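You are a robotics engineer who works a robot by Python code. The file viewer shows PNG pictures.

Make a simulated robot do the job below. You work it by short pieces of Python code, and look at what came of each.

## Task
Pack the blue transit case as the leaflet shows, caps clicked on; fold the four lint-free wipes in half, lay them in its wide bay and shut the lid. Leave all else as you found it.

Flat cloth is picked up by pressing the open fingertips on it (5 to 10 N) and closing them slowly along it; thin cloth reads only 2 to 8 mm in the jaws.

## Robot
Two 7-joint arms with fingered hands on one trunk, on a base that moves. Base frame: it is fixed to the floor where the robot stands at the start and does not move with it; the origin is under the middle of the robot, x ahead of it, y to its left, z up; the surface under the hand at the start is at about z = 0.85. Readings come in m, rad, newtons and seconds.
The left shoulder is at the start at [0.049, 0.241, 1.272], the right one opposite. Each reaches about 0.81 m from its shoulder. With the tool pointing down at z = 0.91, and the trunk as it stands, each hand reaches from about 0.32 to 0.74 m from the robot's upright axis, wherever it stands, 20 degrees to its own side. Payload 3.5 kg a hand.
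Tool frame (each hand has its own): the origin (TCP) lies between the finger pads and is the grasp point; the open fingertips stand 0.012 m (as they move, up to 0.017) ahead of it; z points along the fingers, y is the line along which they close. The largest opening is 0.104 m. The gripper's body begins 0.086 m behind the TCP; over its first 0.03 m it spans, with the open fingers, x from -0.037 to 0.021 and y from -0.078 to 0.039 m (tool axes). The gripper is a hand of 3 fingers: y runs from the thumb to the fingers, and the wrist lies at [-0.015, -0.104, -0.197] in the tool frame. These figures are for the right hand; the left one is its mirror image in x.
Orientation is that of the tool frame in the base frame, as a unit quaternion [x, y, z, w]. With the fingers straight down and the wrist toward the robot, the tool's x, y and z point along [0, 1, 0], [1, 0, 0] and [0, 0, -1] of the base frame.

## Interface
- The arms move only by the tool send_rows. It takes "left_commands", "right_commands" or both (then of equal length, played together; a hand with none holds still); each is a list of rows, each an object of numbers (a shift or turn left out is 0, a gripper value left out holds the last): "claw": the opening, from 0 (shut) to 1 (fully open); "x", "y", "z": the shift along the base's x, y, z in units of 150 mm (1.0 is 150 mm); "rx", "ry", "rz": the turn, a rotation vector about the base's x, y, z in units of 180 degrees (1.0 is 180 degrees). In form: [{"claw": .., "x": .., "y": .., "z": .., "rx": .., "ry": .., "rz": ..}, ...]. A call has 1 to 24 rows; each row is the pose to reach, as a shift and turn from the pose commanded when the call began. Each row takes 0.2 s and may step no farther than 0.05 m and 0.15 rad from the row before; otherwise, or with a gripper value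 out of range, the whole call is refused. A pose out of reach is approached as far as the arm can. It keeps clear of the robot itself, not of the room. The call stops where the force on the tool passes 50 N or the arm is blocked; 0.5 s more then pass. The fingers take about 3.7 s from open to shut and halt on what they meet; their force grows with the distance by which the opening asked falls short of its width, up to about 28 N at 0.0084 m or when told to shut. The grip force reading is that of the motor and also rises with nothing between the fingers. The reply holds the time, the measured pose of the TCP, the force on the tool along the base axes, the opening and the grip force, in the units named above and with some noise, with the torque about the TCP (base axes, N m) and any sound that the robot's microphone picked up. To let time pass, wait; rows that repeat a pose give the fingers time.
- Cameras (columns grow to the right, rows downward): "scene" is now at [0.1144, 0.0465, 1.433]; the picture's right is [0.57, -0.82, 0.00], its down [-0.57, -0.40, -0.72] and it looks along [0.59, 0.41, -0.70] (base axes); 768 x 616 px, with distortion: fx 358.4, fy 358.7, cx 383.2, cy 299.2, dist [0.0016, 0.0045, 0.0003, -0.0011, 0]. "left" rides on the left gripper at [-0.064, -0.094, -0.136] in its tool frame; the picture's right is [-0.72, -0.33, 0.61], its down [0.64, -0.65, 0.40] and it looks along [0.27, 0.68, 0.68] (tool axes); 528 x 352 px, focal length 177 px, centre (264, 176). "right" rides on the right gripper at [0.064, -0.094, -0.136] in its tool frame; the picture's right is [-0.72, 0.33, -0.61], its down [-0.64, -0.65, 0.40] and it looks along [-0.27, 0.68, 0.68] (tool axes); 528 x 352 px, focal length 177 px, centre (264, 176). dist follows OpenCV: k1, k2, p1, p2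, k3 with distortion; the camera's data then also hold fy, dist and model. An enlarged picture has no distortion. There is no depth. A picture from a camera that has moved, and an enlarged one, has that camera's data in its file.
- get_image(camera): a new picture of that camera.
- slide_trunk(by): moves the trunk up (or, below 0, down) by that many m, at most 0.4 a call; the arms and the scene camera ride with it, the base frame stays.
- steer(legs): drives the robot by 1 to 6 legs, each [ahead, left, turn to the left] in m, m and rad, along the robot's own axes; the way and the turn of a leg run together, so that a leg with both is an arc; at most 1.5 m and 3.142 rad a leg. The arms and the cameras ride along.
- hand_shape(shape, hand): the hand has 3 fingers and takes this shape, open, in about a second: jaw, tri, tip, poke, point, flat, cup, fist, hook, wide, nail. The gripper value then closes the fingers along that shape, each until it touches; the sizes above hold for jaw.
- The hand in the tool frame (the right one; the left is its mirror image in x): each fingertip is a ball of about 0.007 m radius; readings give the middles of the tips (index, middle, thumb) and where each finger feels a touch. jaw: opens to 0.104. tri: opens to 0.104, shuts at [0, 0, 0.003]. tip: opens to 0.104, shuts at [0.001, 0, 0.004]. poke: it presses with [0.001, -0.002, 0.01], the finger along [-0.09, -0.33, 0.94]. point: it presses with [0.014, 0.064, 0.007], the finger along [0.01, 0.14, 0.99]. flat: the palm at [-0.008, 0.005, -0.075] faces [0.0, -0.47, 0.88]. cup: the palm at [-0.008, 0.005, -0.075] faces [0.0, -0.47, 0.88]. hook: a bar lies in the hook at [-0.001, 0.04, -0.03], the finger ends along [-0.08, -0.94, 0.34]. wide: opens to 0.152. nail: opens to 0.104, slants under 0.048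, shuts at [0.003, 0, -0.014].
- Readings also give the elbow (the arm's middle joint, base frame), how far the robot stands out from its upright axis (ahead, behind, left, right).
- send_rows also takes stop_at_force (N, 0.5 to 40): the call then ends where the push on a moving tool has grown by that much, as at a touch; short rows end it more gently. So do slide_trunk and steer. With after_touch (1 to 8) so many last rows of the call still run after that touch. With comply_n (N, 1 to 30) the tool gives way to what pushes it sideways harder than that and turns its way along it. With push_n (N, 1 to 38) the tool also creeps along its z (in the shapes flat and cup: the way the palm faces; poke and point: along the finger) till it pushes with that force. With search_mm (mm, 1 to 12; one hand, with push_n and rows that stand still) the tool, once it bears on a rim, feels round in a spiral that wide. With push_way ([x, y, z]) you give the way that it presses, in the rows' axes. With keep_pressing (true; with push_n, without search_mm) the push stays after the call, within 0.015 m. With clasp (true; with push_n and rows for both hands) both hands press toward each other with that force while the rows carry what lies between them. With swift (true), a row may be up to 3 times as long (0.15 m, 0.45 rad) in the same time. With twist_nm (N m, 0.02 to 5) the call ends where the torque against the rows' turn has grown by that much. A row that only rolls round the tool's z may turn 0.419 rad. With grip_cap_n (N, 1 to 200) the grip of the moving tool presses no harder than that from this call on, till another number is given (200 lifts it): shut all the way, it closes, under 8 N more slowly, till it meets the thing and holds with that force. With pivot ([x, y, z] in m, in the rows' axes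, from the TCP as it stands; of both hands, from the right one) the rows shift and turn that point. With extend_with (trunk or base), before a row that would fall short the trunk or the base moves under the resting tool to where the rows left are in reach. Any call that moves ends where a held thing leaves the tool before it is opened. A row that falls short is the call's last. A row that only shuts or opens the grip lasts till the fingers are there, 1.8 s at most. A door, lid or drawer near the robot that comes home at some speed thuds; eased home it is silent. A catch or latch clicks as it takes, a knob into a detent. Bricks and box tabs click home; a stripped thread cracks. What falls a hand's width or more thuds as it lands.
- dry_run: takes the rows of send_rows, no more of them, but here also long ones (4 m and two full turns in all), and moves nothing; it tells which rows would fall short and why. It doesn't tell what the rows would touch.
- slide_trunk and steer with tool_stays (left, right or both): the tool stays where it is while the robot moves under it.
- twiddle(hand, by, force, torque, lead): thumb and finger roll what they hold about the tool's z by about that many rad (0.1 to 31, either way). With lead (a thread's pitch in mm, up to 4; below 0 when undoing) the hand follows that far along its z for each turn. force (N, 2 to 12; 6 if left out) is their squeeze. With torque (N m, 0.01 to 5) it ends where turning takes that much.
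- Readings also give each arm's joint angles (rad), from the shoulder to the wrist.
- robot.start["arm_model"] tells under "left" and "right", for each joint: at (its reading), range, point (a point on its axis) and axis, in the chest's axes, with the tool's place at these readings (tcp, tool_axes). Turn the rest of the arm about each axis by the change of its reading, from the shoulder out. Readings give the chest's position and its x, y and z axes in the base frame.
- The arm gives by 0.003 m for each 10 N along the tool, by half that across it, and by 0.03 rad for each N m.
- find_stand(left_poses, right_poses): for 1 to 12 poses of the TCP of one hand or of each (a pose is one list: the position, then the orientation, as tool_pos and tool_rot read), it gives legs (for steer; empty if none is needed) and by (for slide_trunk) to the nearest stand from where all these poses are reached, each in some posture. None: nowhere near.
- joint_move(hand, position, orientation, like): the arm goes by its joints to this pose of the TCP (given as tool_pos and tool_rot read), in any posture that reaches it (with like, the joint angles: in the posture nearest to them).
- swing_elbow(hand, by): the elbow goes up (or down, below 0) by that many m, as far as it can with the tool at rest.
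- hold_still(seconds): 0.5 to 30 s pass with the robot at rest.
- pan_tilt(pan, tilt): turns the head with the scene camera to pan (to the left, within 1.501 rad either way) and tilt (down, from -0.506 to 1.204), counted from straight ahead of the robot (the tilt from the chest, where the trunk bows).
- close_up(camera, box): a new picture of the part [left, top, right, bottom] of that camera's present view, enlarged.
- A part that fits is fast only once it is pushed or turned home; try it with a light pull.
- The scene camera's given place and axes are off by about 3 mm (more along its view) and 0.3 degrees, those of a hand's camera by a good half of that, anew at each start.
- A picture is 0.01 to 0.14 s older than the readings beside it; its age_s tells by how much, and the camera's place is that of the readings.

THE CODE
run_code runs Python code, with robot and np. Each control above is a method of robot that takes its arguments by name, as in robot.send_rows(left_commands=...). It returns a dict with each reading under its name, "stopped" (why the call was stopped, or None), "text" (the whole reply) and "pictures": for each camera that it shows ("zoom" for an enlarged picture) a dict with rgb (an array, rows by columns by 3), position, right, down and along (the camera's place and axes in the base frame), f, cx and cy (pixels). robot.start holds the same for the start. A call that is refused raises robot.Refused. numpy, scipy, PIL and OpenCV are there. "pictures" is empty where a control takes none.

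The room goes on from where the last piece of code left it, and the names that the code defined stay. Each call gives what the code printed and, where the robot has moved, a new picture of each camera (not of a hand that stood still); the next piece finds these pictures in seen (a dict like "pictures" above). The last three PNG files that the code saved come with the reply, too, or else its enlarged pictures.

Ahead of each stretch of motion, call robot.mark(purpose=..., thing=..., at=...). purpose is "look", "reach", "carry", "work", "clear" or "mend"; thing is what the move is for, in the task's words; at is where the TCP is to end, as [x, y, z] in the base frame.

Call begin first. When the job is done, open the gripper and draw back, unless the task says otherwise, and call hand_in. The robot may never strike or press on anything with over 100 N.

Request:
begin()

```text
The code runs in /workdir/runs/start0.
time: 0.0
left_tool_pos: [0.3844, 0.305, 1.0265]
left_tool_rot: [0.707, 0.707, 0.0, 0.0]
left_ft_force: [0.0, 0.0, 0.0]
left_wrist_torque: [0.0, 0.0, 0.0]
left_finger_gap: 0.1037
left_gripper_force: 0.0
left_shape: jaw
left_fingertips: [[-0.0054, 0.0577, 0.0032], [0.0109, 0.0588, 0.0039], [-0.0005, -0.0582, 0.0024]]
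left_joint angles: [0.169, 0.674, 0.084, 2.459, 0.625, -1.784, 0.469]
left_elbow: [0.098, 0.431, 1.042]
right_tool_pos: [0.5469, -0.0872, 1.0548]
right_tool_rot: [0.707, 0.707, 0.0, 0.0]
right_ft_force: [0.0, 0.0, 0.0]
right_wrist_torque: [0.0, 0.0, 0.0]
right_finger_gap: 0.1037
right_gripper_force: 0.0
right_shape: jaw
right_fingertips: [[0.0061, 0.0588, 0.0026], [-0.0108, 0.0599, 0.0039], [0.0001, -0.0586, 0.0024]]
right_joint angles: [0.941, 0.178, -0.67, 1.742, 0.279, -1.794, 0.705]
right_elbow: [0.291, -0.276, 1.094]
trunk travel left (down, up): [-0.368, 0.386]
robot x, y, heading: [0.0003, 0.0007, -0.002]
stands out: [0.62, 0.24, 0.5, 0.34]
chest position: [0.0286, -0.0, 1.2739]
chest axes: [[0.9968, 0.0, -0.0795], [0.0, 1.0, 0.0], [0.0795, 0.0, 0.9968]]
head pan, tilt: [0.602, 0.771]
at 0 s; pictures: scene, right, left
```

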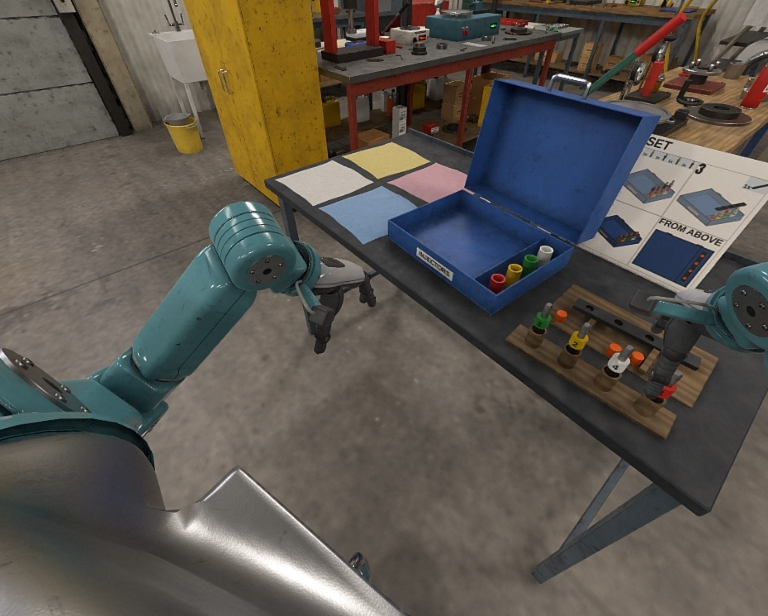

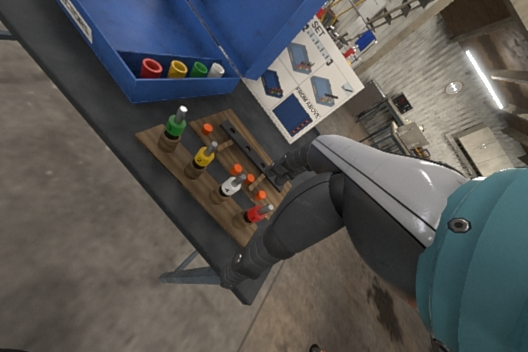

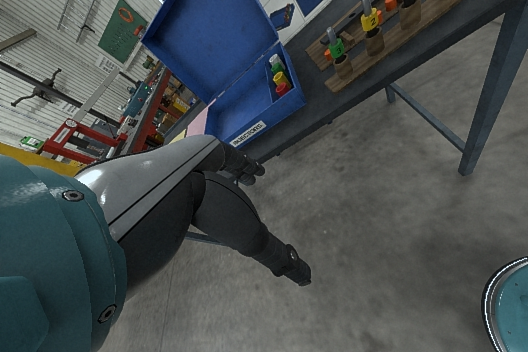

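```python
from PIL import Image
import cv2, json
def save(p, name):
    Image.fromarray(np.asarray(p['rgb']).astype(np.uint8)).save(name)
print(robot.start.keys())
print({k:v for k,v in robot.start['pictures']['scene'].items() if k!='rgb'})
r=robot.close_up(camera='scene', box=[570,120,768,300]); save(r['pictures']['zoom'],'a.png'); print(r['text'])
r=robot.close_up(camera='scene', box=[490,270,730,450]); save(r['pictures']['zoom'],'b.png')
r=robot.close_up(camera='scene', box=[370,160,610,330]); save(r['pictures']['zoom'],'c.png')
print({k:v for k,v in r['pictures']['zoom'].items() if k!='rgb'}, r['pictures']['zoom']['rgb'].shape)
print(robot.start['arm_model'])
```

```text
dict_keys(['stopped', 'text', 'time', 'left_tool_pos', 'left_tool_rot', 'left_ft_force', 'left_wrist_torque', 'left_finger_gap', 'left_gripper_force', 'left_shape', 'left_fingertips', 'left_joint angles', 'left_elbow', 'right_tool_pos', 'right_tool_rot', 'right_ft_force', 'right_wrist_torque', 'right_finger_gap', 'right_gripper_force', 'right_shape', 'right_fingertips', 'right_joint angles', 'right_elbow', 'trunk travel left (down, up)', 'robot x, y, heading', 'stands out', 'chest position', 'chest axes', 'head pan, tilt', 'pictures', 'arm_model'])
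{'position': array([0.1144, 0.0465, 1.433 ]), 'right': array([ 0.5666, -0.824 ,  0.    ]), 'down': array([-0.5748, -0.3953, -0.7165]), 'along': array([ 0.5904,  0.406 , -0.6976]), 'f': 358.4, 'cx': 383.2, 'cy': 299.2, 'fy': 358.7, 'dist': array([ 0.0016,  0.0045,  0.0003, -0.0011,  0.    ]), 'model': 'radial', 'age_s': 0.12}
3.42 times; it has an f, cx and cy of its own
{'position': array([0.1144, 0.0465, 1.433 ]), 'right': array([ 0.5666, -0.824 ,  0.    ]), 'down': array([-0.5748, -0.3953, -0.7165]), 'along': array([ 0.5904,  0.406 , -0.6976]), 'f': 1146.0, 'cx': 42.1, 'cy': 480.4, 'age_s': 0.12} (614, 768, 3)
{'left': {'at': [0.16982, 0.6737, 0.08378, 2.45847, 0.62553, -1.78303, 0.46932], 'range': [[-1.15192, 2.96706], [-0.40143, 2.56563], [-2.56563, 2.56563], [0.03491, 2.51327], [-2.86234, 2.86234], [-2.00713, 2.00713], [-3.00197, 3.00197]], 'point': [[0.02, 0.1735, 0.0], [0.02, 0.2405, 0.0], [0.0319, 0.297, -0.0697], [0.0878, 0.4305, -0.226], [0.1575, 0.4039, -0.1695], [0.2544, 0.3201, -0.0301], [0.2909, 0.3201, -0.0713]], 'axis': [[0.0, -1.0, 0.0], [0.9856, 0.0, 0.1689], [-0.132, -0.6238, 0.7703], [0.1874, -0.7788, -0.5986], [-0.512, 0.4426, -0.7362], [-0.3388, -0.8916, -0.3004], [-0.6638, 0.0003, 0.7479]], 'slides': [False, False, False, False, False, False, False], 'tcp': [0.3743, 0.305, -0.2184], 'tool_axes': [[0.0006, 1.0, 0.0002], [0.9968, -0.0006, 0.08], [0.08, 0.0001, -0.9968]]}, 'right': {'at': [0.94073, 0.17837, -0.67056, 1.74166, 0.27925, -1.79507, 0.70564], 'range': [[-1.15192, 2.96706], [-0.40143, 2.56563], [-2.56563, 2.56563], [0.03491, 2.51327], [-2.86234, 2.86234], [-2.00713, 2.00713], [-3.00197, 3.00197]], 'point': [[0.02, -0.1735, 0.0], [0.02, -0.2405, 0.0], [0.0919, -0.2566, -0.0525], [0.2756, -0.2765, -0.1586], [0.3371, -0.2221, -0.1136], [0.4143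, -0.1023, 0.0111], [0.4508, -0.1023, -0.0301]], 'axis': [[0.0, -1.0, 0.0], [-0.5892, 0.0, -0.808], [0.7952, -0.1774, -0.5799], [0.2538, -0.771, 0.584], [0.4075, 0.6329, 0.6584], [0.4858, -0.7607, 0.4306], [0.6633, 0.0, -0.7484]], 'slides': [False, False, False, False, False, False, False], 'tcp': [0.5341, -0.0873, -0.1773], 'tool_axes': [[-0.0006, 1.0, -0.0006], [0.9968, 0.0006, 0.0794], [0.0794, -0.0005, -0.9968]]}}
at 0 s; pictures: a.png, b.png, c.png
```

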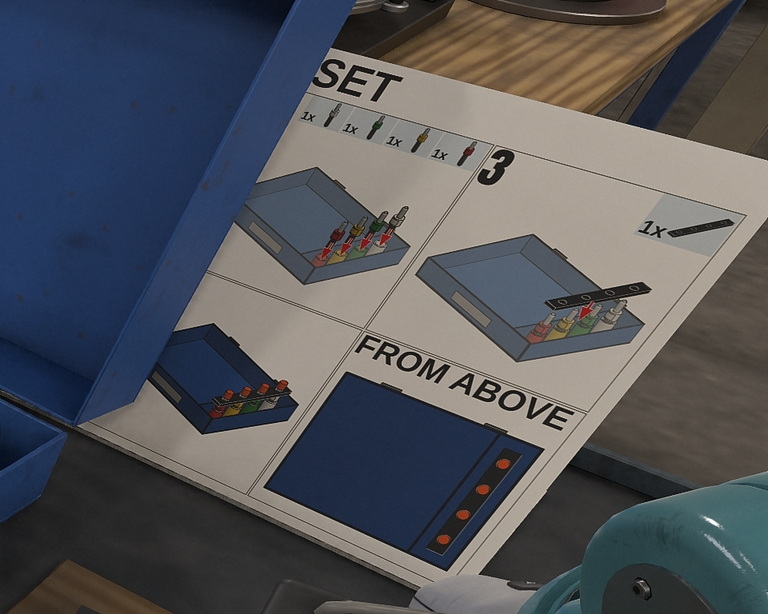

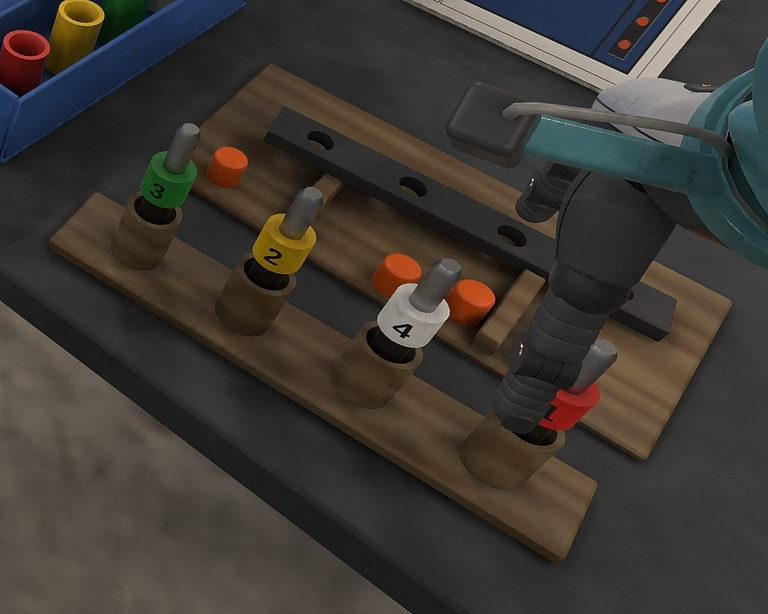

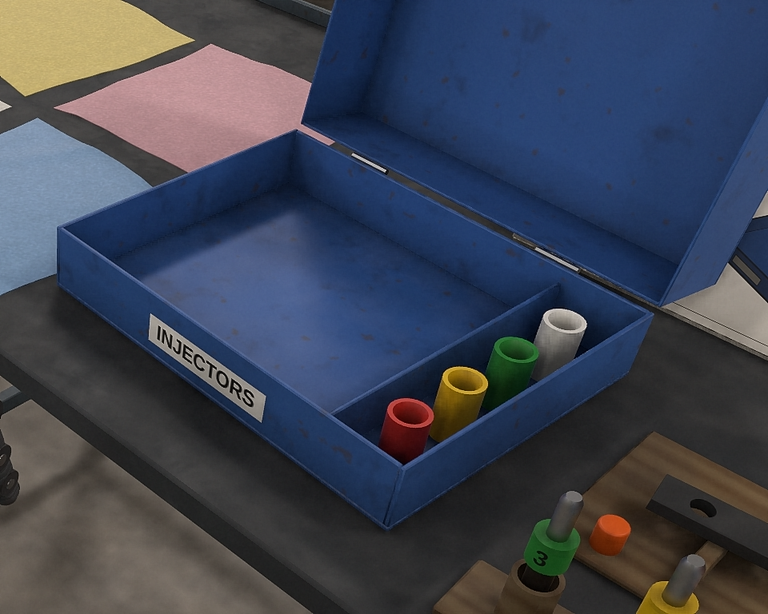

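```python
r=robot.close_up(camera='right', box=[240,10,380,150]); save(r['pictures']['zoom'],'a.png'); print(r['text'])
r=robot.close_up(camera='scene', box=[590,130,710,260]); save(r['pictures']['zoom'],'b.png')
r=robot.close_up(camera='right', box=[130,40,310,250]); save(r['pictures']['zoom'],'c.png')
```

```text
2.51 times; it has an f, cx and cy of its own
at 0 s; pictures: a.png, b.png, c.png
```

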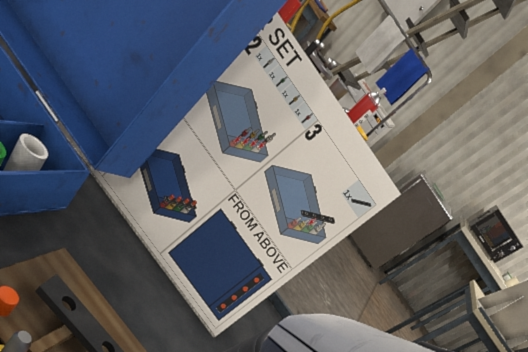

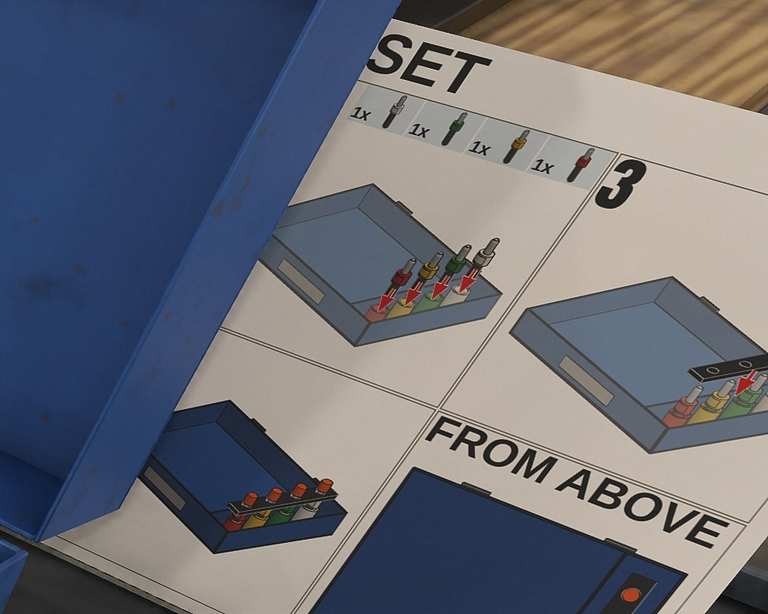

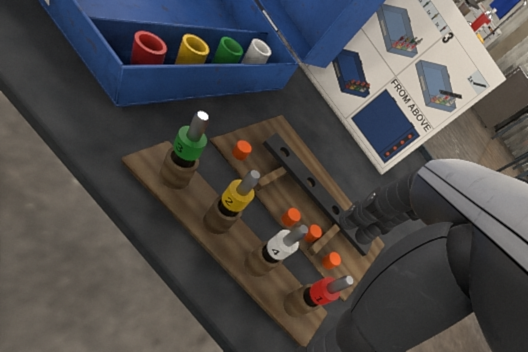

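```python
from scipy.spatial.transform import Rotation as Rot
np.set_printoptions(precision=4, suppress=True, linewidth=160)
def ray(p,u,v):
    fy=p.get('fy',p['f'])
    x=(u-p['cx'])/p['f']; y=(v-p['cy'])/fy
    if p.get('dist') is not None:
        K=np.array([[p['f'],0,p['cx']],[0,fy,p['cy']],[0,0,1.]])
        x,y=cv2.undistortPoints(np.array([[[u,v]]],float),K,np.array(p['dist'],float))[0,0]
    d=np.array(p['along'])+x*np.array(p['right'])+y*np.array(p['down'])
    return np.array(p['position'],float), d/np.linalg.norm(d)
def onz(p,u,v,z):
    o,d=ray(p,u,v); return o+d*(z-o[2])/d[2]
def tri(*obs):
    A=np.zeros((3,3)); b=np.zeros(3); rs=[]
    for p,u,v in obs:
        o,d=ray(p,u,v); M=np.eye(3)-np.outer(d,d); A+=M; b+=M@o; rs.append((o,M))
    X=np.linalg.solve(A,b)
    return X,[round(float(np.linalg.norm(M@(X-o))),4) for o,M in rs]
def proj(p,X):
    X=np.asarray(X,float)-np.array(p['position'])
    z=X@np.array(p['along']); x=X@np.array(p['right'])/z; y=X@np.array(p['down'])/z
    if p.get('dist') is not None:
        k1,k2,p1,p2,k3=p['dist']; r2=x*x+y*y; s=1+k1*r2+k2*r2*r2+k3*r2**3
        x,y=x*s+2*p1*x*y+p2*(r2+2*x*x), y*s+p1*(r2+2*y*y)+2*p2*x*y
    return np.array([p['cx']+p['f']*x, p['cy']+p.get('fy',p['f'])*y])
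def zoom(cam,box,name=None):
    p=robot.close_up(camera=cam,box=[int(b) for b in box])['pictures']['zoom']
    if name: save(p,name)
    return p
def grid(p,name,step=50,scale=1):
    im=np.ascontiguousarray(np.asarray(p['rgb']).astype(np.uint8)).copy()
    if scale!=1: im=cv2.resize(im,None,fx=scale,fy=scale,interpolation=cv2.INTER_CUBIC)
    h,w=p['rgb'].shape[:2]
    for x in range(0,w,step):
        for y in range(0,h,step):
            cv2.drawMarker(im,(int((x+.5)*scale-.5),int((y+.5)*scale-.5)),(255,255,255),cv2.MARKER_CROSS,5,1)
        cv2.putText(im,str(x),(int(x*scale),10),0,.35,(255,255,0),1)
    for y in range(0,h,step): cv2.putText(im,str(y),(0,int(y*scale)),0,.35,(255,255,0),1)
    Image.fromarray(im).save(name)
S0=robot.start['pictures']['scene']; R0=robot.start['pictures']['right']; L0=robot.start['pictures']['left']
sA=zoom('scene',[470,220,598,322],'a.png')
rA=zoom('right',[125,35,245,115],'b.png')
lA=zoom('left',[240,35,360,115],'c.png')
for p in (sA,rA,lA): print({k:v for k,v in p.items() if k!='rgb'},p['rgb'].shape)
```

```text
{'position': array([0.1144, 0.0465, 1.433 ]), 'right': array([ 0.5666, -0.824 ,  0.    ]), 'down': array([-0.5748, -0.3953, -0.7165]), 'along': array([ 0.5904,  0.406 , -0.6976]), 'f': 2147.4, 'cx': -520.3, 'cy': 476.0, 'age_s': 0.12} (614, 768, 3)
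{'position': array([ 0.4526, -0.0243,  1.1899]), 'right': array([ 0.327 , -0.7186,  0.6137]), 'down': array([-0.6517, -0.6418, -0.4043]), 'along': array([ 0.6844, -0.2677, -0.6782]), 'f': 777.6, 'cx': 611.6, 'cy': 620.4, 'age_s': 0.119} (352, 528, 3)
{'position': array([0.2911, 0.2411, 1.1619]), 'right': array([-0.3253, -0.7191, -0.6141]), 'down': array([-0.6525,  0.6407, -0.4047]), 'along': array([ 0.6844,  0.269 , -0.6776]), 'f': 777.6, 'cx': 105.6, 'cy': 620.4, 'age_s': 0.1} (352, 528, 3)
at 0 s; pictures: a.png, b.png, c.png
```

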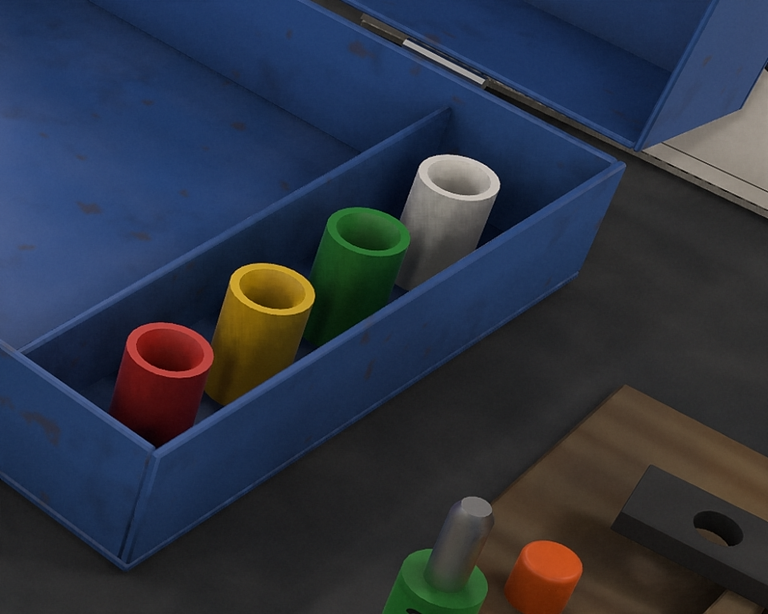

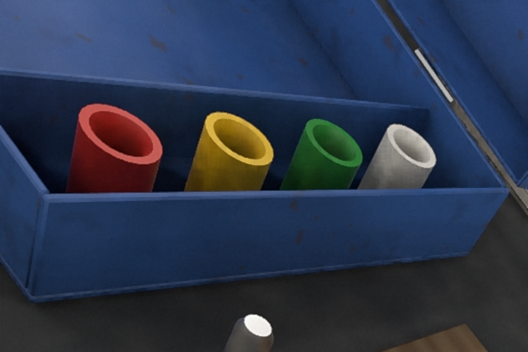

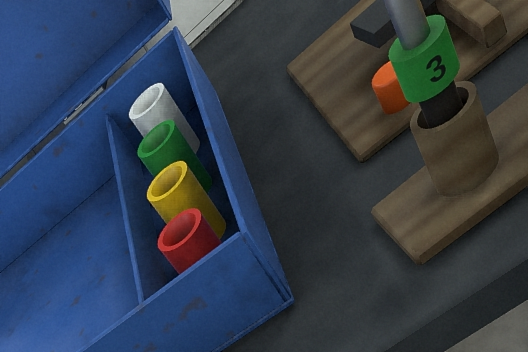

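```python
obs={'red':[(169.5,350),(120,133),(180,228)],'yel':[(272,289),(239,138),(168,180)],'grn':[(368,231),(334,142),(156,138)],'wht':[(459,177),(412,146),(147,101)],
'c_fr_top':[(156,452),(45,195),(242,232)],'c_br_top':[(622,164),(506,189),(178,29)],'c_fr_bot':[(125,568),(31,300),(292,303)]}
P={}
for k,o in obs.items():
    X,e=tri(*[(p,)+uv for p,uv in zip((sA,rA,lA),o)]); P[k]=X; print(k,X,e, tri((rA,)+o[1],(lA,)+o[2]))
sB=zoom('scene',[505,295,633,397],'a.png')
rB=zoom('right',[150,95,300,240],'b.png')
lB=zoom('left',[310,0,430,80],'c.png')
```

```text
red [0.7626 0.1807 0.906 ] [0.0019, 0.0008, 0.0013] (array([0.7627, 0.1818, 0.906 ]), [0.0004, 0.0004])
yel [0.8202 0.1619 0.9054] [0.0021, 0.001, 0.0012] (array([0.8202, 0.163 , 0.9055]), [0.0002, 0.0002])
grn [0.8788 0.1434 0.9047] [0.0023, 0.001, 0.0014] (array([0.8788, 0.1446, 0.9049]), [0.0004, 0.0004])
wht [0.9375 0.1243 0.9037] [0.0023, 0.0011, 0.0012] (array([0.9373, 0.1255, 0.904 ]), [0.0001, 0.0001])
c_fr_top [0.7023 0.1632 0.9098] [0.0022, 0.0011, 0.0015] (array([0.7021, 0.1644, 0.9098]), [0.0007, 0.0007])
c_br_top [0.9754 0.071  0.9088] [0.0023, 0.0019, 0.001] (array([0.9737, 0.0722, 0.9094]), [0.0009, 0.0009])
c_fr_bot [0.7019 0.1618 0.8508] [0.0024, 0.0014, 0.0017] (array([0.7016, 0.163 , 0.8506]), [0.0009, 0.0009])
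at 0 s; pictures: a.png, b.png, c.png
```

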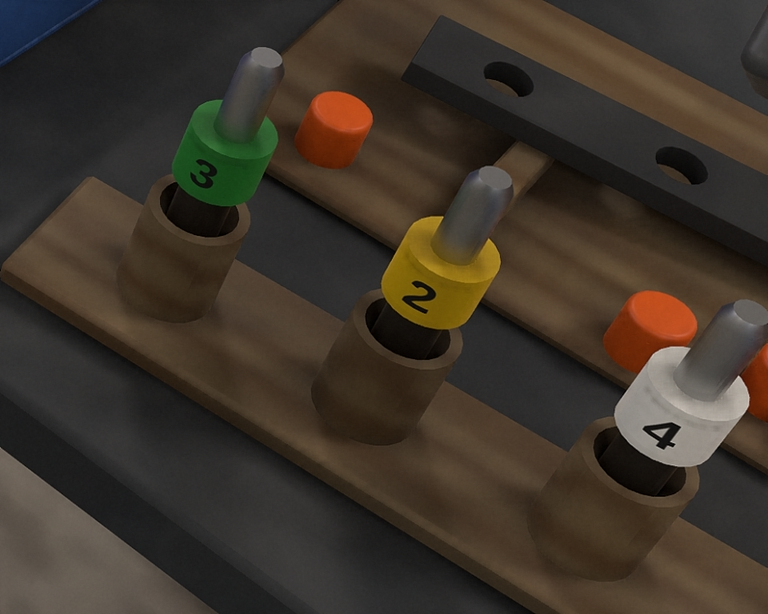

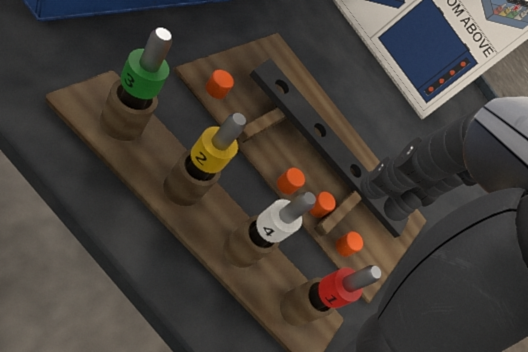

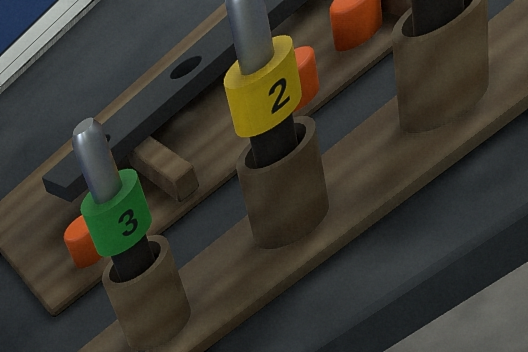

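```python
print('g tip',tri((sB,265,57),(rB,162,35),(lB,84,125)), tri((sB,265,57),(rB,162,35)))
print('y tip',tri((sB,495,178),(rB,239,119)))
print('w tip',tri((sB,749,313),(rB,310,197)))
print('cap1',tri((sB,341,113),(rB,222,78)))
print('cap2',tri((sB,659,316),(rB,294,176)))
print('hole1',tri((sB,508,79),(rB,283,86)))
print('hole2',tri((sB,681,165),(rB,320,130),(lB,186,67)))
print('bar c1',tri((sB,440,16),(rB,271,60)), 'bar c2',tri((sB,411,63),(rB,253,73)))
print('rack c',tri((sB,92,178),(rB,112,71)),tri((sB,2,268),(rB,46,96)))
sC=zoom('scene',[590,330,718,432],'a.png')
rC=zoom('right',[205,150,305,240],'b.png')
sW=zoom('scene',[260,125,490,255],'c.png')
```

```text
g tip (array([0.6685, 0.0594, 0.9684]), [0.0008, 0.0013, 0.0013]) (array([0.6647, 0.0583, 0.9713]), [0.0007, 0.0007])
y tip (array([ 0.6531, -0.0104,  0.9712]), [0.0002, 0.0002])
w tip (array([ 0.6439, -0.0792,  0.9685]), [0.0003, 0.0003])
cap1 (array([0.7564, 0.031 , 0.8848]), [0.0005, 0.0005])
cap2 (array([ 0.7275, -0.0782,  0.8797]), [0.0008, 0.0008])
hole1 (array([ 0.8064, -0.0135,  0.8856]), [0.0005, 0.0005])
hole2 (array([ 0.8105, -0.0734,  0.8738]), [0.001, 0.0011, 0.0013])
bar c1 (array([0.8289, 0.0139, 0.8826]), [0.0004, 0.0004]) bar c2 (array([0.7904, 0.0164, 0.8873]), [0.0013, 0.0013])
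rack c (array([0.6968, 0.0941, 0.8652]), [0.0002, 0.0002]) (array([0.6444, 0.1059, 0.8597]), [0.0001, 0.0001])
at 0 s; pictures: a.png, b.png, c.png
```

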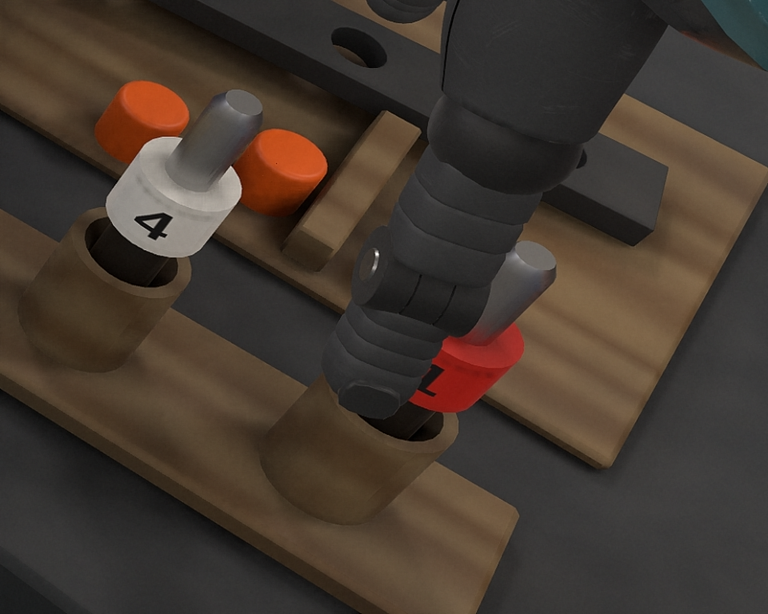

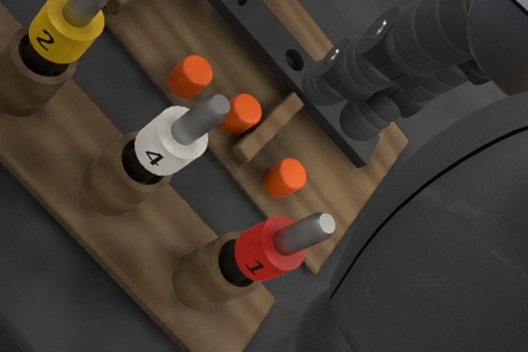

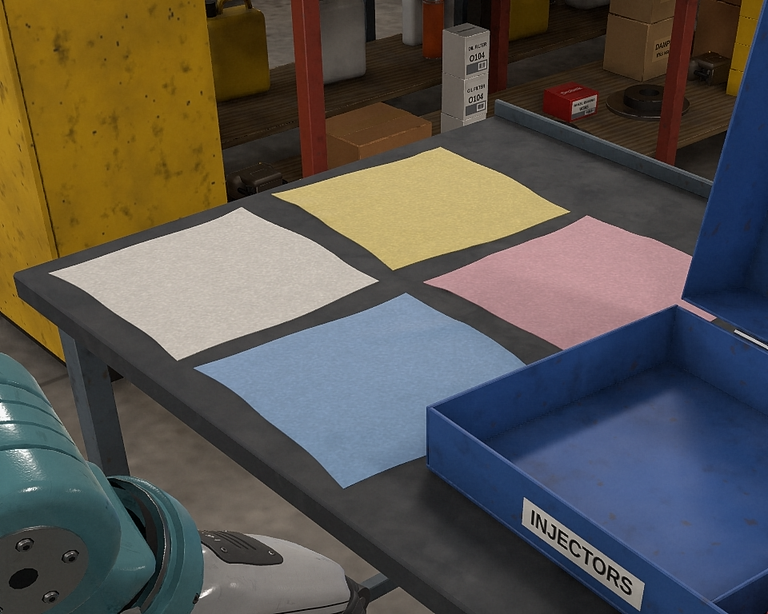

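```python
W={'white':[(49,273),(242,208),(379,281),(177,360)],'yellow':[(272,195),(441,148),(570,211),(395,269)],'blue':[(194,368),(406,293),(343,488)],'pink':[(424,283),(586,216)]}
for k,v in W.items():
    pts=np.array([onz(sW,u,vv,0.851) for u,vv in v]); print(k,pts[:,:2].tolist(), np.linalg.norm(np.diff(pts,axis=0),axis=1))
print('table', onz(sW,15,273,.85), onz(sW,496,118,.85), onz(S0,712,510,.85),onz(S0,500,362,.85))
print('case', onz(sW,428,406,.909), onz(sW,675,305,.909), onz(sW,428,466,.85))
print('r tip',tri((sC,536,258),(rC,327,223)))
print('w tip',tri((sC,243,102),(rC,220,103)))
print('cap3',tri((sC,286,153),(rC,246,109)),'cap2',tri((sC,153,104),(rC,197,71)), 'cap4',onz(rC,291,173,.88))
print('hole3',tri((sC,359,47),(rC,294,59)))
print('bar end',tri((sC,654,223),(rC,359,162)), onz(sC,668,167,.882),onz(sC,652,223,.882))
print('leaflet', onz(S0,683,294,.85), onz(S0,590,245,.85))
r=robot.find_stand(right_poses=[[0.665,0.058,0.94,.707,.707,0,0],[0.63,-0.15,0.94,.707,.707,0,0],[0.9375,0.125,0.94,.707,.707,0,0],[0.76,0.18,0.94,.707,.707,0,0]])
print(r)
```

```text
white [[0.8885698188128259, 1.0438306219593496], [1.1299771391775293, 0.981901780075461], [1.0717043823835617, 0.7452643535605987], [0.831127347614689, 0.8092297774596956]] [0.2492 0.2437 0.2489]
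yellow [[1.1779798388048837, 0.9764670528460428], [1.411135868934815, 0.8918790308058127], [1.3377602694331792, 0.6652064283898793], [1.1037497237942222, 0.7472682303741806]] [0.248  0.2383 0.248 ]
blue [[0.8292193021981897, 0.7859741206885441], [1.0657789474003379, 0.7067566739594603], [0.7546550260863101, 0.5548432524990331]] [0.2495 0.3462]
pink [[1.0946898489588837, 0.7038816179300428], [1.3362288597073426, 0.6435083392559618]] [0.249]
table [0.8695 1.0753 0.85  ] [1.5414 0.8904 0.85  ] [ 0.5179 -0.2549  0.85  ] [0.5922 0.0947 0.85  ]
case [0.8208 0.5153 0.909 ] [1.0913 0.4248 0.909 ] [0.822  0.5154 0.85  ]
r tip (array([ 0.6284, -0.1476,  0.9714]), [0.0001, 0.0001])
w tip (array([ 0.6396, -0.0782,  0.973 ]), [0.0001, 0.0001])
cap3 (array([ 0.7251, -0.116 ,  0.8851]), [0.0002, 0.0002]) cap2 (array([ 0.722 , -0.0782,  0.8857]), [0.0, 0.0]) cap4 [ 0.714 -0.163  0.88 ]
hole3 (array([ 0.804 , -0.1334,  0.8703]), [0.0009, 0.0009])
bar end (array([ 0.7834, -0.2204,  0.8609]), [0.0038, 0.0038]) [ 0.7904 -0.2165  0.882 ] [ 0.7627 -0.2134  0.882 ]
leaflet [ 1.0245 -0.1886  0.85  ] [1.1083 0.0365 0.85  ]
{'stopped': None, 'text': 'legs: [[0.45, 0.225, 0.0]]\nby: 0.1', 'legs': [[0.45, 0.225, 0.0]], 'by': 0.1, 'pictures': {}}
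at 0 s; pictures: scene
```

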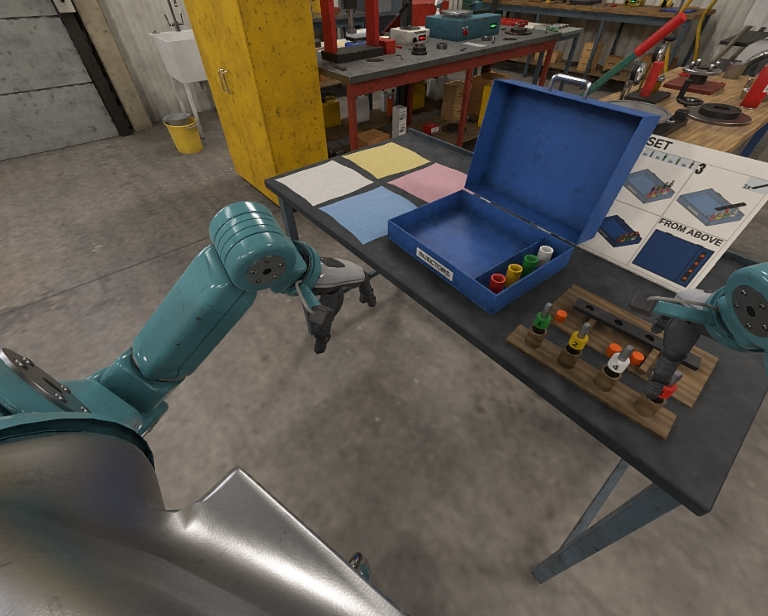

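```python
AM=robot.start['arm_model']
def fk(hand,q,full=False):
    m=AM[hand]; R=np.eye(3); t=np.zeros(3); pts=[]; axs=[]
    for i in range(7):
        a=np.array(m['axis'][i]); a=a/np.linalg.norm(a); p=np.array(m['point'][i])
        pts.append(R@p+t); axs.append(R@a)
        Ri=Rot.from_rotvec(a*(q[i]-m['at'][i])).as_matrix()
        t=R@(p-Ri@p)+t; R=R@Ri
    T=np.array(m['tool_axes']).T
    u,s,vt=np.linalg.svd(T); T=u@vt
    pos=R@np.array(m['tcp'])+t
    if full: return pos,R@T,np.array(pts),np.array(axs)
    return pos,R@T
def ik(hand,pos,Rm,q0=None,it=150):
    m=AM[hand]; rg=np.array(m['range']); q=np.array(m['at'] if q0 is None else q0,float)
    mid=rg.mean(1); half=(rg[:,1]-rg[:,0])/2
    for k in range(it):
        p,R,pts,axs=fk(hand,q,True)
        e=np.r_[pos-p,0.3*Rot.from_matrix(Rm@R.T).as_rotvec()]
        J=np.vstack([np.cross(axs,p-pts).T,0.3*axs.T])
        Jp=J.T@np.linalg.inv(J@J.T+1e-4*np.eye(6))
        g=-((q-mid)/half)**7/half*0.3
        dq=Jp@e+(np.eye(7)-Jp@J)@g*(k<it-20)
        dq*=min(1,0.2/ (np.abs(dq).max()+1e-9))
        q=np.clip(q+dq,rg[:,0],rg[:,1])
    p,R,pts,axs=fk(hand,q,True)
    return q,np.linalg.norm(pos-p)+0.3*np.linalg.norm(Rot.from_matrix(Rm@R.T).as_rotvec()),np.min(np.minimum(q-rg[:,0],rg[:,1]-q)),pts
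RD=np.array([[0,1,0],[1,0,0],[0,0,-1.]]).T
def Rz(d): return Rot.from_euler('z',d,degrees=True).as_matrix()
CH0=np.array(robot.start['chest position']); CR0=np.array(robot.start['chest axes']).T
def test(hand,stand,pos,Rm,dz=0,q0=None):
    Rb=Rz(stand[2]); c=Rb@CH0+np.array([stand[0],stand[1],dz]); Rc=Rb@CR0
    q,e,mg,pts=ik(hand,Rc.T@(np.array(pos)-c),Rc.T@Rm,q0)
    return q,round(e,4),round(mg,2),Rc@pts[3]+c
TH=-14.8
def uv(u,v,z=0): return Rz(TH)@np.array([u,v,z])
def touv(p): return Rz(-TH)@np.array([p[0],p[1],p[2] if len(p)>2 else 0])
print(onz(S0,358,560,0.1),onz(S0,358,560,0.25))
for su,sv in [(0.2,0.35),(0.25,0.35),(0.25,0.42),(0.2,0.45)]:
  for dz in (0,0.1):
    s=uv(su,sv); st=(s[0],s[1],TH); print(su,sv,dz)
    for nm,p,yaw in [('g',[.665,.058,.93],0),('r',[.628,-.148,.93],0),('sw',[.9375,.124,.93],0),('swU',[.9375,.124,1.03],0),('sr',[.7626,.18,.93],0),('srU',[.7626,.18,1.05],0),('bar',[.80,-.1,.878],6),('barP',[.85,.153,.94],87),('barPU',[.85,.153,1.0],87)]:
        q,e,mg,el=test('right',st,p,Rz(TH+yaw)@RD,dz); print('  ',nm,e,mg,q.round(2),el.round(2))
```

```text
[0.2615 0.2401 0.1   ] [0.2449 0.2183 0.25  ]
0.2 0.35 0
   g 0.0 0.36 [ 0.68  0.58 -1.02  2.15  0.25 -1.61  1.11] [ 0.39 -0.14  1.06]
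   r 0.0 0.43 [ 0.21  0.98 -0.33  2.08  0.6  -1.19  0.65] [ 0.25 -0.21  1.1 ]
   sw 0.0089 0.06 [ 1.35 -0.34 -1.28  0.14  0.73 -0.8   0.7 ] [0.56 0.1  1.2 ]
   swU 0.0 0.23 [ 1.49 -0.17 -1.31  0.55  0.79 -1.1   0.8 ] [0.57 0.04 1.23]
   sr 0.0 0.45 [ 1.    0.15 -1.27  1.62  0.31 -1.56  1.26] [ 0.5  -0.04  1.1 ]
   srU 0.0 0.53 [ 1.66  0.2  -1.67  1.74  0.92 -1.48  1.6 ] [ 0.55 -0.07  1.27]
   bar 0.0 0.88 [ 0.73  0.48 -0.63  1.34  0.5  -1.06  0.36] [ 0.42 -0.13  1.07]
   barP 0.0 0.3 [ 1.31 -0.1  -1.06  0.4   1.55 -1.19 -1.23] [0.56 0.02 1.19]
   barPU 0.0 0.4 [ 1.37  0.   -1.09  0.63  1.57 -1.26 -1.04] [ 0.56 -0.01  1.2 ]
0.2 0.35 0.1
   g 0.0 0.6 [ 0.34  0.44 -0.84  1.91 -0.01 -1.34  0.92] [ 0.33 -0.09  1.11]
   r 0.0 0.67 [ 0.13  0.85 -0.42  1.85  0.43 -0.95  0.61] [ 0.25 -0.18  1.17]
   sw 0.0461 0.08 [ 1.16 -0.32 -1.11  0.15  0.37 -0.65  0.82] [0.54 0.09 1.25]
   swU 0.0089 0.06 [ 1.35 -0.34 -1.28  0.14  0.73 -0.8   0.7 ] [0.56 0.1  1.3 ]
   sr 0.0 0.49 [ 0.77  0.08 -1.21  1.38  0.07 -1.32  1.19] [ 0.46 -0.01  1.14]
   srU 0.0 0.43 [ 1.1   0.17 -1.34  1.65  0.4  -1.58  1.32] [ 0.51 -0.05  1.22]
   bar 0.0 0.78 [ 0.71  0.37 -0.7   0.99  0.48 -0.74  0.3 ] [ 0.43 -0.1   1.15]
   barP 0.0341 0.0 [ 1.22 -0.25 -0.83  0.03  1.4  -1.03 -1.55] [0.55 0.06 1.27]
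   barPU 0.0095 0.07 [ 1.3  -0.22 -0.92  0.1   1.48 -1.13 -1.44] [0.56 0.06 1.29]
0.25 0.35 0
   g 0.0 0.2 [ 0.53  0.58 -0.98  2.32  0.14 -1.71  1.1 ] [ 0.4  -0.15  1.04]
   r 0.0 0.26 [-0.05  1.07 -0.18  2.25  0.57 -1.15  0.75] [ 0.26 -0.23  1.12]
   sw 0.0 0.37 [ 1.21 -0.03 -1.27  0.91  0.5  -1.14  1.01] [ 0.59 -0.01  1.15]
   swU 0.0 0.43 [ 1.4   0.03 -1.28  1.07  0.67 -1.33  1.02] [ 0.61 -0.03  1.21]
   sr 0.0 0.31 [ 0.89  0.16 -1.26  1.81  0.21 -1.7   1.28] [ 0.53 -0.05  1.07]
   srU 0.0 0.53 [ 1.79  0.19 -1.78  1.93  0.99 -1.48  1.82] [ 0.6  -0.07  1.31]
   bar 0.0 0.88 [ 0.59  0.58 -0.62  1.6   0.47 -1.13  0.47] [ 0.42 -0.16  1.06]
   barP 0.0 0.55 [ 1.15  0.15 -1.08  1.03  1.42 -1.18 -0.87] [ 0.57 -0.06  1.14]
   barPU 0.0 0.59 [ 1.26  0.19 -1.1   1.12  1.48 -1.24 -0.76] [ 0.58 -0.07  1.17]
0.25 0.35 0.1
   g 0.0 0.45 [ 0.2   0.47 -0.84  2.06 -0.11 -1.38  0.95] [ 0.34 -0.1   1.1 ]
   r 0.0 0.51 [-0.06  0.94 -0.37  2.01  0.36 -0.92  0.74] [ 0.26 -0.2   1.18]
   sw 0.0 0.15 [ 1.13 -0.25 -1.33  0.36  0.49 -0.76  0.95] [0.58 0.06 1.24]
   swU 0.0 0.37 [ 1.21 -0.03 -1.27  0.91  0.5  -1.14  1.01] [ 0.59 -0.01  1.25]
   sr 0.0 0.51 [ 0.62  0.11 -1.16  1.57 -0.06 -1.43  1.17] [ 0.47 -0.02  1.12]
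   srU 0.0 0.31 [ 1.06  0.19 -1.38  1.84  0.37 -1.7   1.42] [ 0.55 -0.06  1.21]
   bar 0.0 0.88 [ 0.54  0.48 -0.67  1.3   0.39 -0.83  0.43] [ 0.42 -0.13  1.14]
   barP 0.0 0.42 [ 1.06  0.01 -1.1   0.67  1.46 -1.03 -1.17] [ 0.57 -0.02  1.21]
   barPU 0.0 0.51 [ 1.1   0.11 -1.08  0.92  1.41 -1.12 -0.96] [ 0.57 -0.05  1.23]
0.25 0.42 0
   g 0.0 0.13 [ 0.42  0.83 -0.83  2.38  0.26 -1.54  1.07] [ 0.37 -0.13  1.07]
   r 0.0 0.39 [-0.28  1.05  0.15  2.13  0.76 -1.04  0.47] [ 0.24 -0.15  1.13]
   sw 0.0 0.54 [ 1.07  0.14 -1.03  1.13  0.39 -1.22  0.85] [0.58 0.01 1.12]
   swU 0.0 0.61 [ 1.28  0.21 -1.1   1.27  0.59 -1.4   0.9 ] [ 0.6  -0.01  1.18]
   sr 0.0 0.33 [ 0.75  0.34 -1.1   1.98  0.18 -1.68  1.14] [ 0.5  -0.03  1.05]
   srU 0.0 0.41 [ 1.75  0.43 -1.76  2.11  0.93 -1.49  1.75] [ 0.58 -0.07  1.3 ]
   bar 0.0 0.96 [ 0.54  0.69 -0.51  1.55  0.61 -1.05  0.31] [ 0.41 -0.11  1.07]
   barP 0.0 0.72 [ 1.1   0.32 -1.01  1.15  1.45 -1.24 -0.93] [ 0.57 -0.04  1.13]
   barPU 0.0 0.72 [ 1.22  0.36 -1.05  1.24  1.53 -1.29 -0.82] [ 0.57 -0.05  1.16]
0.25 0.42 0.1
   g 0.0 0.39 [ 0.13  0.67 -0.71  2.12  0.02 -1.25  0.93] [ 0.32 -0.08  1.13]
   r 0.0 0.63 [-0.17  1.05 -0.21  1.89  0.56 -0.74  0.58] [ 0.26 -0.15  1.21]
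   sw 0.0 0.44 [ 0.99  0.04 -1.1   0.8   0.33 -0.92  0.88] [0.58 0.05 1.2 ]
   swU 0.0 0.54 [ 1.07  0.14 -1.03  1.13  0.39 -1.22  0.85] [0.58 0.01 1.22]
   sr 0.0 0.61 [ 0.47  0.26 -0.97  1.75 -0.07 -1.39  1.01] [0.44 0.01 1.1 ]
   srU 0.0 0.32 [ 0.94  0.4  -1.24  2.01  0.33 -1.69  1.29] [ 0.53 -0.05  1.19]
   bar 0.0 0.98 [ 0.52  0.58 -0.6   1.24  0.58 -0.76  0.24] [ 0.42 -0.08  1.15]
   barP 0.0 0.59 [ 0.98  0.19 -0.97  0.85  1.41 -1.12 -1.19] [0.56 0.   1.2 ]
   barPU 0.0 0.68 [ 1.03  0.27 -0.98  1.06  1.41 -1.2  -1.02] [ 0.56 -0.02  1.21]
0.2 0.45 0
   g 0.0 0.3 [ 0.46  0.84 -0.72  2.22  0.38 -1.42  0.94] [ 0.34 -0.09  1.08]
   r 0.0 0.62 [ 0.01  1.07 -0.03  1.89  0.86 -1.02  0.35] [ 0.24 -0.12  1.12]
   sw 0.0 0.47 [ 1.17  0.07 -1.    0.79  0.48 -1.04  0.68] [0.56 0.07 1.15]
   swU 0.0 0.54 [ 1.31  0.13 -0.99  0.96  0.58 -1.27  0.68] [0.57 0.05 1.19]
   sr 0.0 0.46 [ 0.81  0.39 -1.03  1.85  0.27 -1.55  1.05] [ 0.47 -0.    1.07]
   srU 0.0 0.53 [ 1.58  0.53 -1.58  1.97  0.86 -1.48  1.48] [ 0.53 -0.05  1.25]
   bar 0.0 1.01 [ 0.71  0.61 -0.51  1.24  0.7  -0.98  0.1 ] [ 0.42 -0.06  1.08]
   barP 0.0 0.6 [ 1.21  0.2  -0.95  0.73  1.5  -1.3  -1.21] [0.55 0.03 1.16]
   barPU 0.0 0.65 [ 1.3   0.26 -1.01  0.86  1.57 -1.35 -1.08] [0.55 0.01 1.18]
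0.2 0.45 0.1
   g 0.0 0.54 [ 0.22  0.68 -0.64  1.97  0.16 -1.17  0.82] [ 0.31 -0.05  1.13]
   r 0.0 0.85 [ 0.06  0.98 -0.27  1.66  0.74 -0.76  0.33] [ 0.25 -0.1   1.2 ]
   sw 0.0121 0.07 [ 1.19 -0.18 -1.36  0.1   0.86 -0.56  0.56] [0.57 0.15 1.25]
   swU 0.0 0.47 [ 1.17  0.07 -1.    0.79  0.48 -1.04  0.68] [0.56 0.07 1.25]
   sr 0.0 0.69 [ 0.56  0.29 -0.92  1.62  0.04 -1.29  0.94] [0.42 0.04 1.12]
   srU 0.0 0.44 [ 0.92  0.43 -1.12  1.88  0.36 -1.57  1.13] [ 0.48 -0.02  1.19]
   bar 0.0 0.81 [ 0.72  0.49 -0.6   0.85  0.77 -0.67 -0.06] [ 0.44 -0.03  1.17]
   barP 0.0132 0.2 [ 1.16 -0.01 -0.8   0.24  1.41 -1.17 -1.58] [0.57 0.09 1.25]
   barPU 0.0 0.52 [ 1.18  0.13 -0.91  0.56  1.47 -1.25 -1.34] [0.56 0.05 1.25]
at 0 s; pictures: none, as the robot has not moved
```

```python
ST={}
def upd(r):
    for k,v in r.items():
        if k not in('pictures','text'): ST[k]=v
    return r
upd(robot.start)
def brief(r,hands=('right',)):
    s='t=%.1f stop=%s'%(r.get('time',0),r.get('stopped'))
    for h in hands:
        if h+'_tool_pos' in r:
            s+=' | %s pos %s F %s T %s gap %.4f gf %.1f'%(h,np.array(r[h+'_tool_pos']),np.round(r[h+'_ft_force'],1),np.round(r[h+'_wrist_torque'],2),r[h+'_finger_gap'],r[h+'_gripper_force'])
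    for k in r:
        if 'sound' in k or 'touch' in k or 'heard' in k: s+=' | %s: %s'%(k,r[k])
    print(s)
def leg_to(x,y,hd):
    x0,y0,h0=ST['robot x, y, heading']; th=hd-h0
    d=Rz(-np.degrees(h0))[:2,:2]@np.array([x-x0,y-y0])
    if abs(th)<1e-4: return [float(d[0]),float(d[1]),0.0]
    V=np.array([[np.sin(th)/th,-(1-np.cos(th))/th],[(1-np.cos(th))/th,np.sin(th)/th]])
    a=np.linalg.solve(V,d); return [float(a[0]),float(a[1]),float(th)]
s=uv(0.25,0.41)
robot.mark(purpose='reach',thing='white injector 4 in the rack',at=[0.64,-0.078,0.93])
r=upd(robot.slide_trunk(by=0.08)); brief(r)
r=upd(robot.steer(legs=[leg_to(s[0],s[1],np.radians(TH))])); print(s); print(r['text'])
r=upd(robot.pan_tilt(pan=-0.35,tilt=0.9)); brief(r)
```

```text
t=1.6 stop=None | right pos [ 0.547  -0.0876  1.1338] F [-0.5  0.4  0. ] T [-0.04 -0.07 -0.04] gap 0.1037 gf 0.1
[0.3464 0.3325 0.    ]
time: 4.5
left_tool_pos: [0.7924, 0.5303, 1.1069]
left_tool_rot: [0.792, 0.611, 0.001, 0.001]
left_ft_force: [0.1, 0.0, -0.5]
left_wrist_torque: [-0.01, -0.02, 0.0]
left_finger_gap: 0.1037
left_gripper_force: 0.0
left_shape: jaw
left_fingertips: [[-0.0054, 0.0577, 0.0032], [0.0109, 0.0588, 0.0039], [-0.0005, -0.0582, 0.0024]]
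left_joint angles: [0.175, 0.784, -0.005, 2.407, 0.667, -1.698, 0.559]
left_elbow: [0.547, 0.748, 1.145]
right_tool_pos: [0.85, 0.1098, 1.1352]
right_tool_rot: [0.791, 0.612, 0.0, 0.0]
right_ft_force: [-0.1, 0.3, 0.1]
right_wrist_torque: [-0.05, -0.01, -0.03]
right_finger_gap: 0.1037
right_gripper_force: 0.1
right_shape: jaw
right_fingertips: [[0.0061, 0.0588, 0.0026], [-0.0108, 0.0599, 0.0039], [0.0001, -0.0586, 0.0024]]
right_joint angles: [0.841, 0.044, -0.513, 1.676, 0.117, -1.789, 0.529]
right_elbow: [0.543, 0.033, 1.161]
trunk travel left (down, up): [-0.448, 0.306]
robot x, y, heading: [0.3461, 0.3335, -0.256]
stands out: [0.62, 0.24, 0.53, 0.3]
chest position: [0.3569, 0.3288, 1.3539]
chest axes: [[0.9667, -0.2531, -0.039], [0.2533, 0.9674, 0.0005], [0.0376, -0.0104, 0.9992]]
head pan, tilt: [0.602, 0.771]
t=6.2 stop=None | right pos [0.8512 0.1104 1.1347] F [-0.6  1.  -0.1] T [-0.13 -0.09 -0.08] gap 0.1037 gf 0.1
at 6 s; pictures: scene, right, left
```

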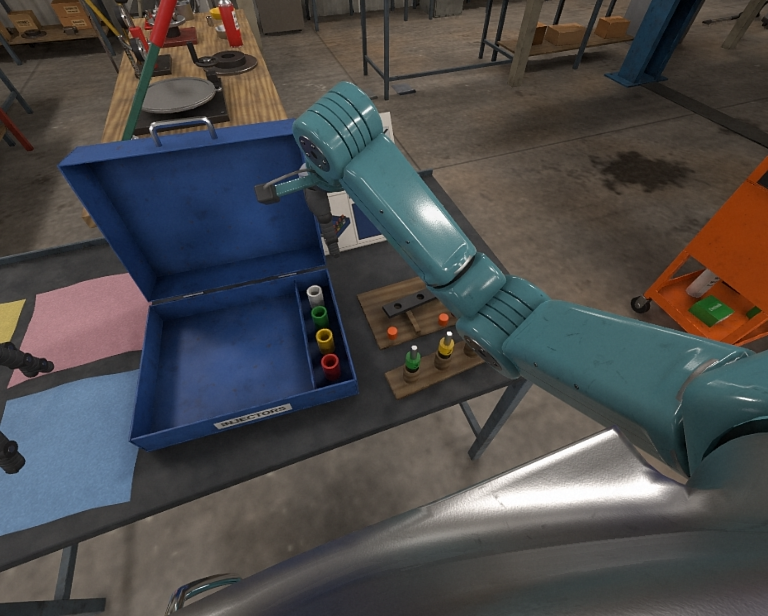

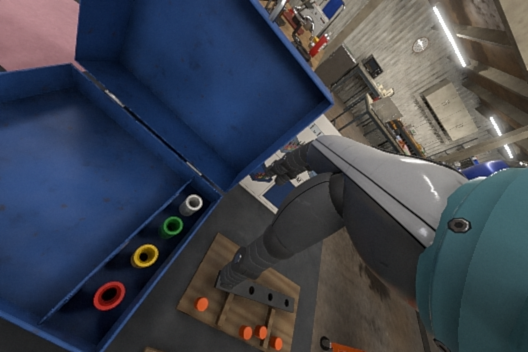

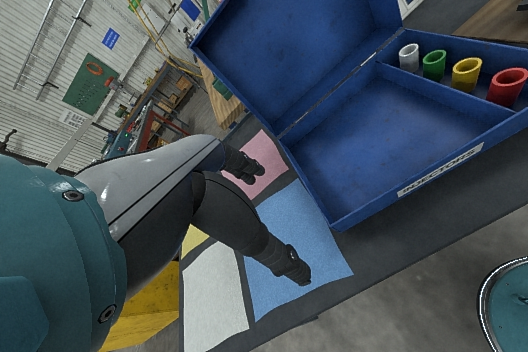

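```python
S1,R1,L1=seen['scene'],seen['right'],seen['left']
s1=zoom('scene',[270,275,398,385],'a.png')
r1=zoom('right',[60,185,260,318],'b.png')
l1=zoom('left',[390,25,528,117],'c.png')
print(s1['position'],r1['position'],l1['position'])
for k in ('red','yel','grn','wht'): print(k,proj(s1,P[k]),proj(r1,P[k]),proj(l1,P[k]))
```

```text
[0.4341 0.2829 1.5034] [0.7764 0.1951 1.2697] [0.6872 0.493  1.2417]
red [349.1497 476.3832] [130.9858 290.3167] [471.4242 194.5833]
yel [315.8346 331.1688] [227.376 183.867] [301.9606 152.4762]
grn [283.7359 199.0981] [298.8794 103.5137] [170.6366 121.4503]
wht [256.1109  79.2193] [354.4752  42.0795] [68.7337 96.8371]
at 6 s; pictures: a.png, b.png, c.png
```

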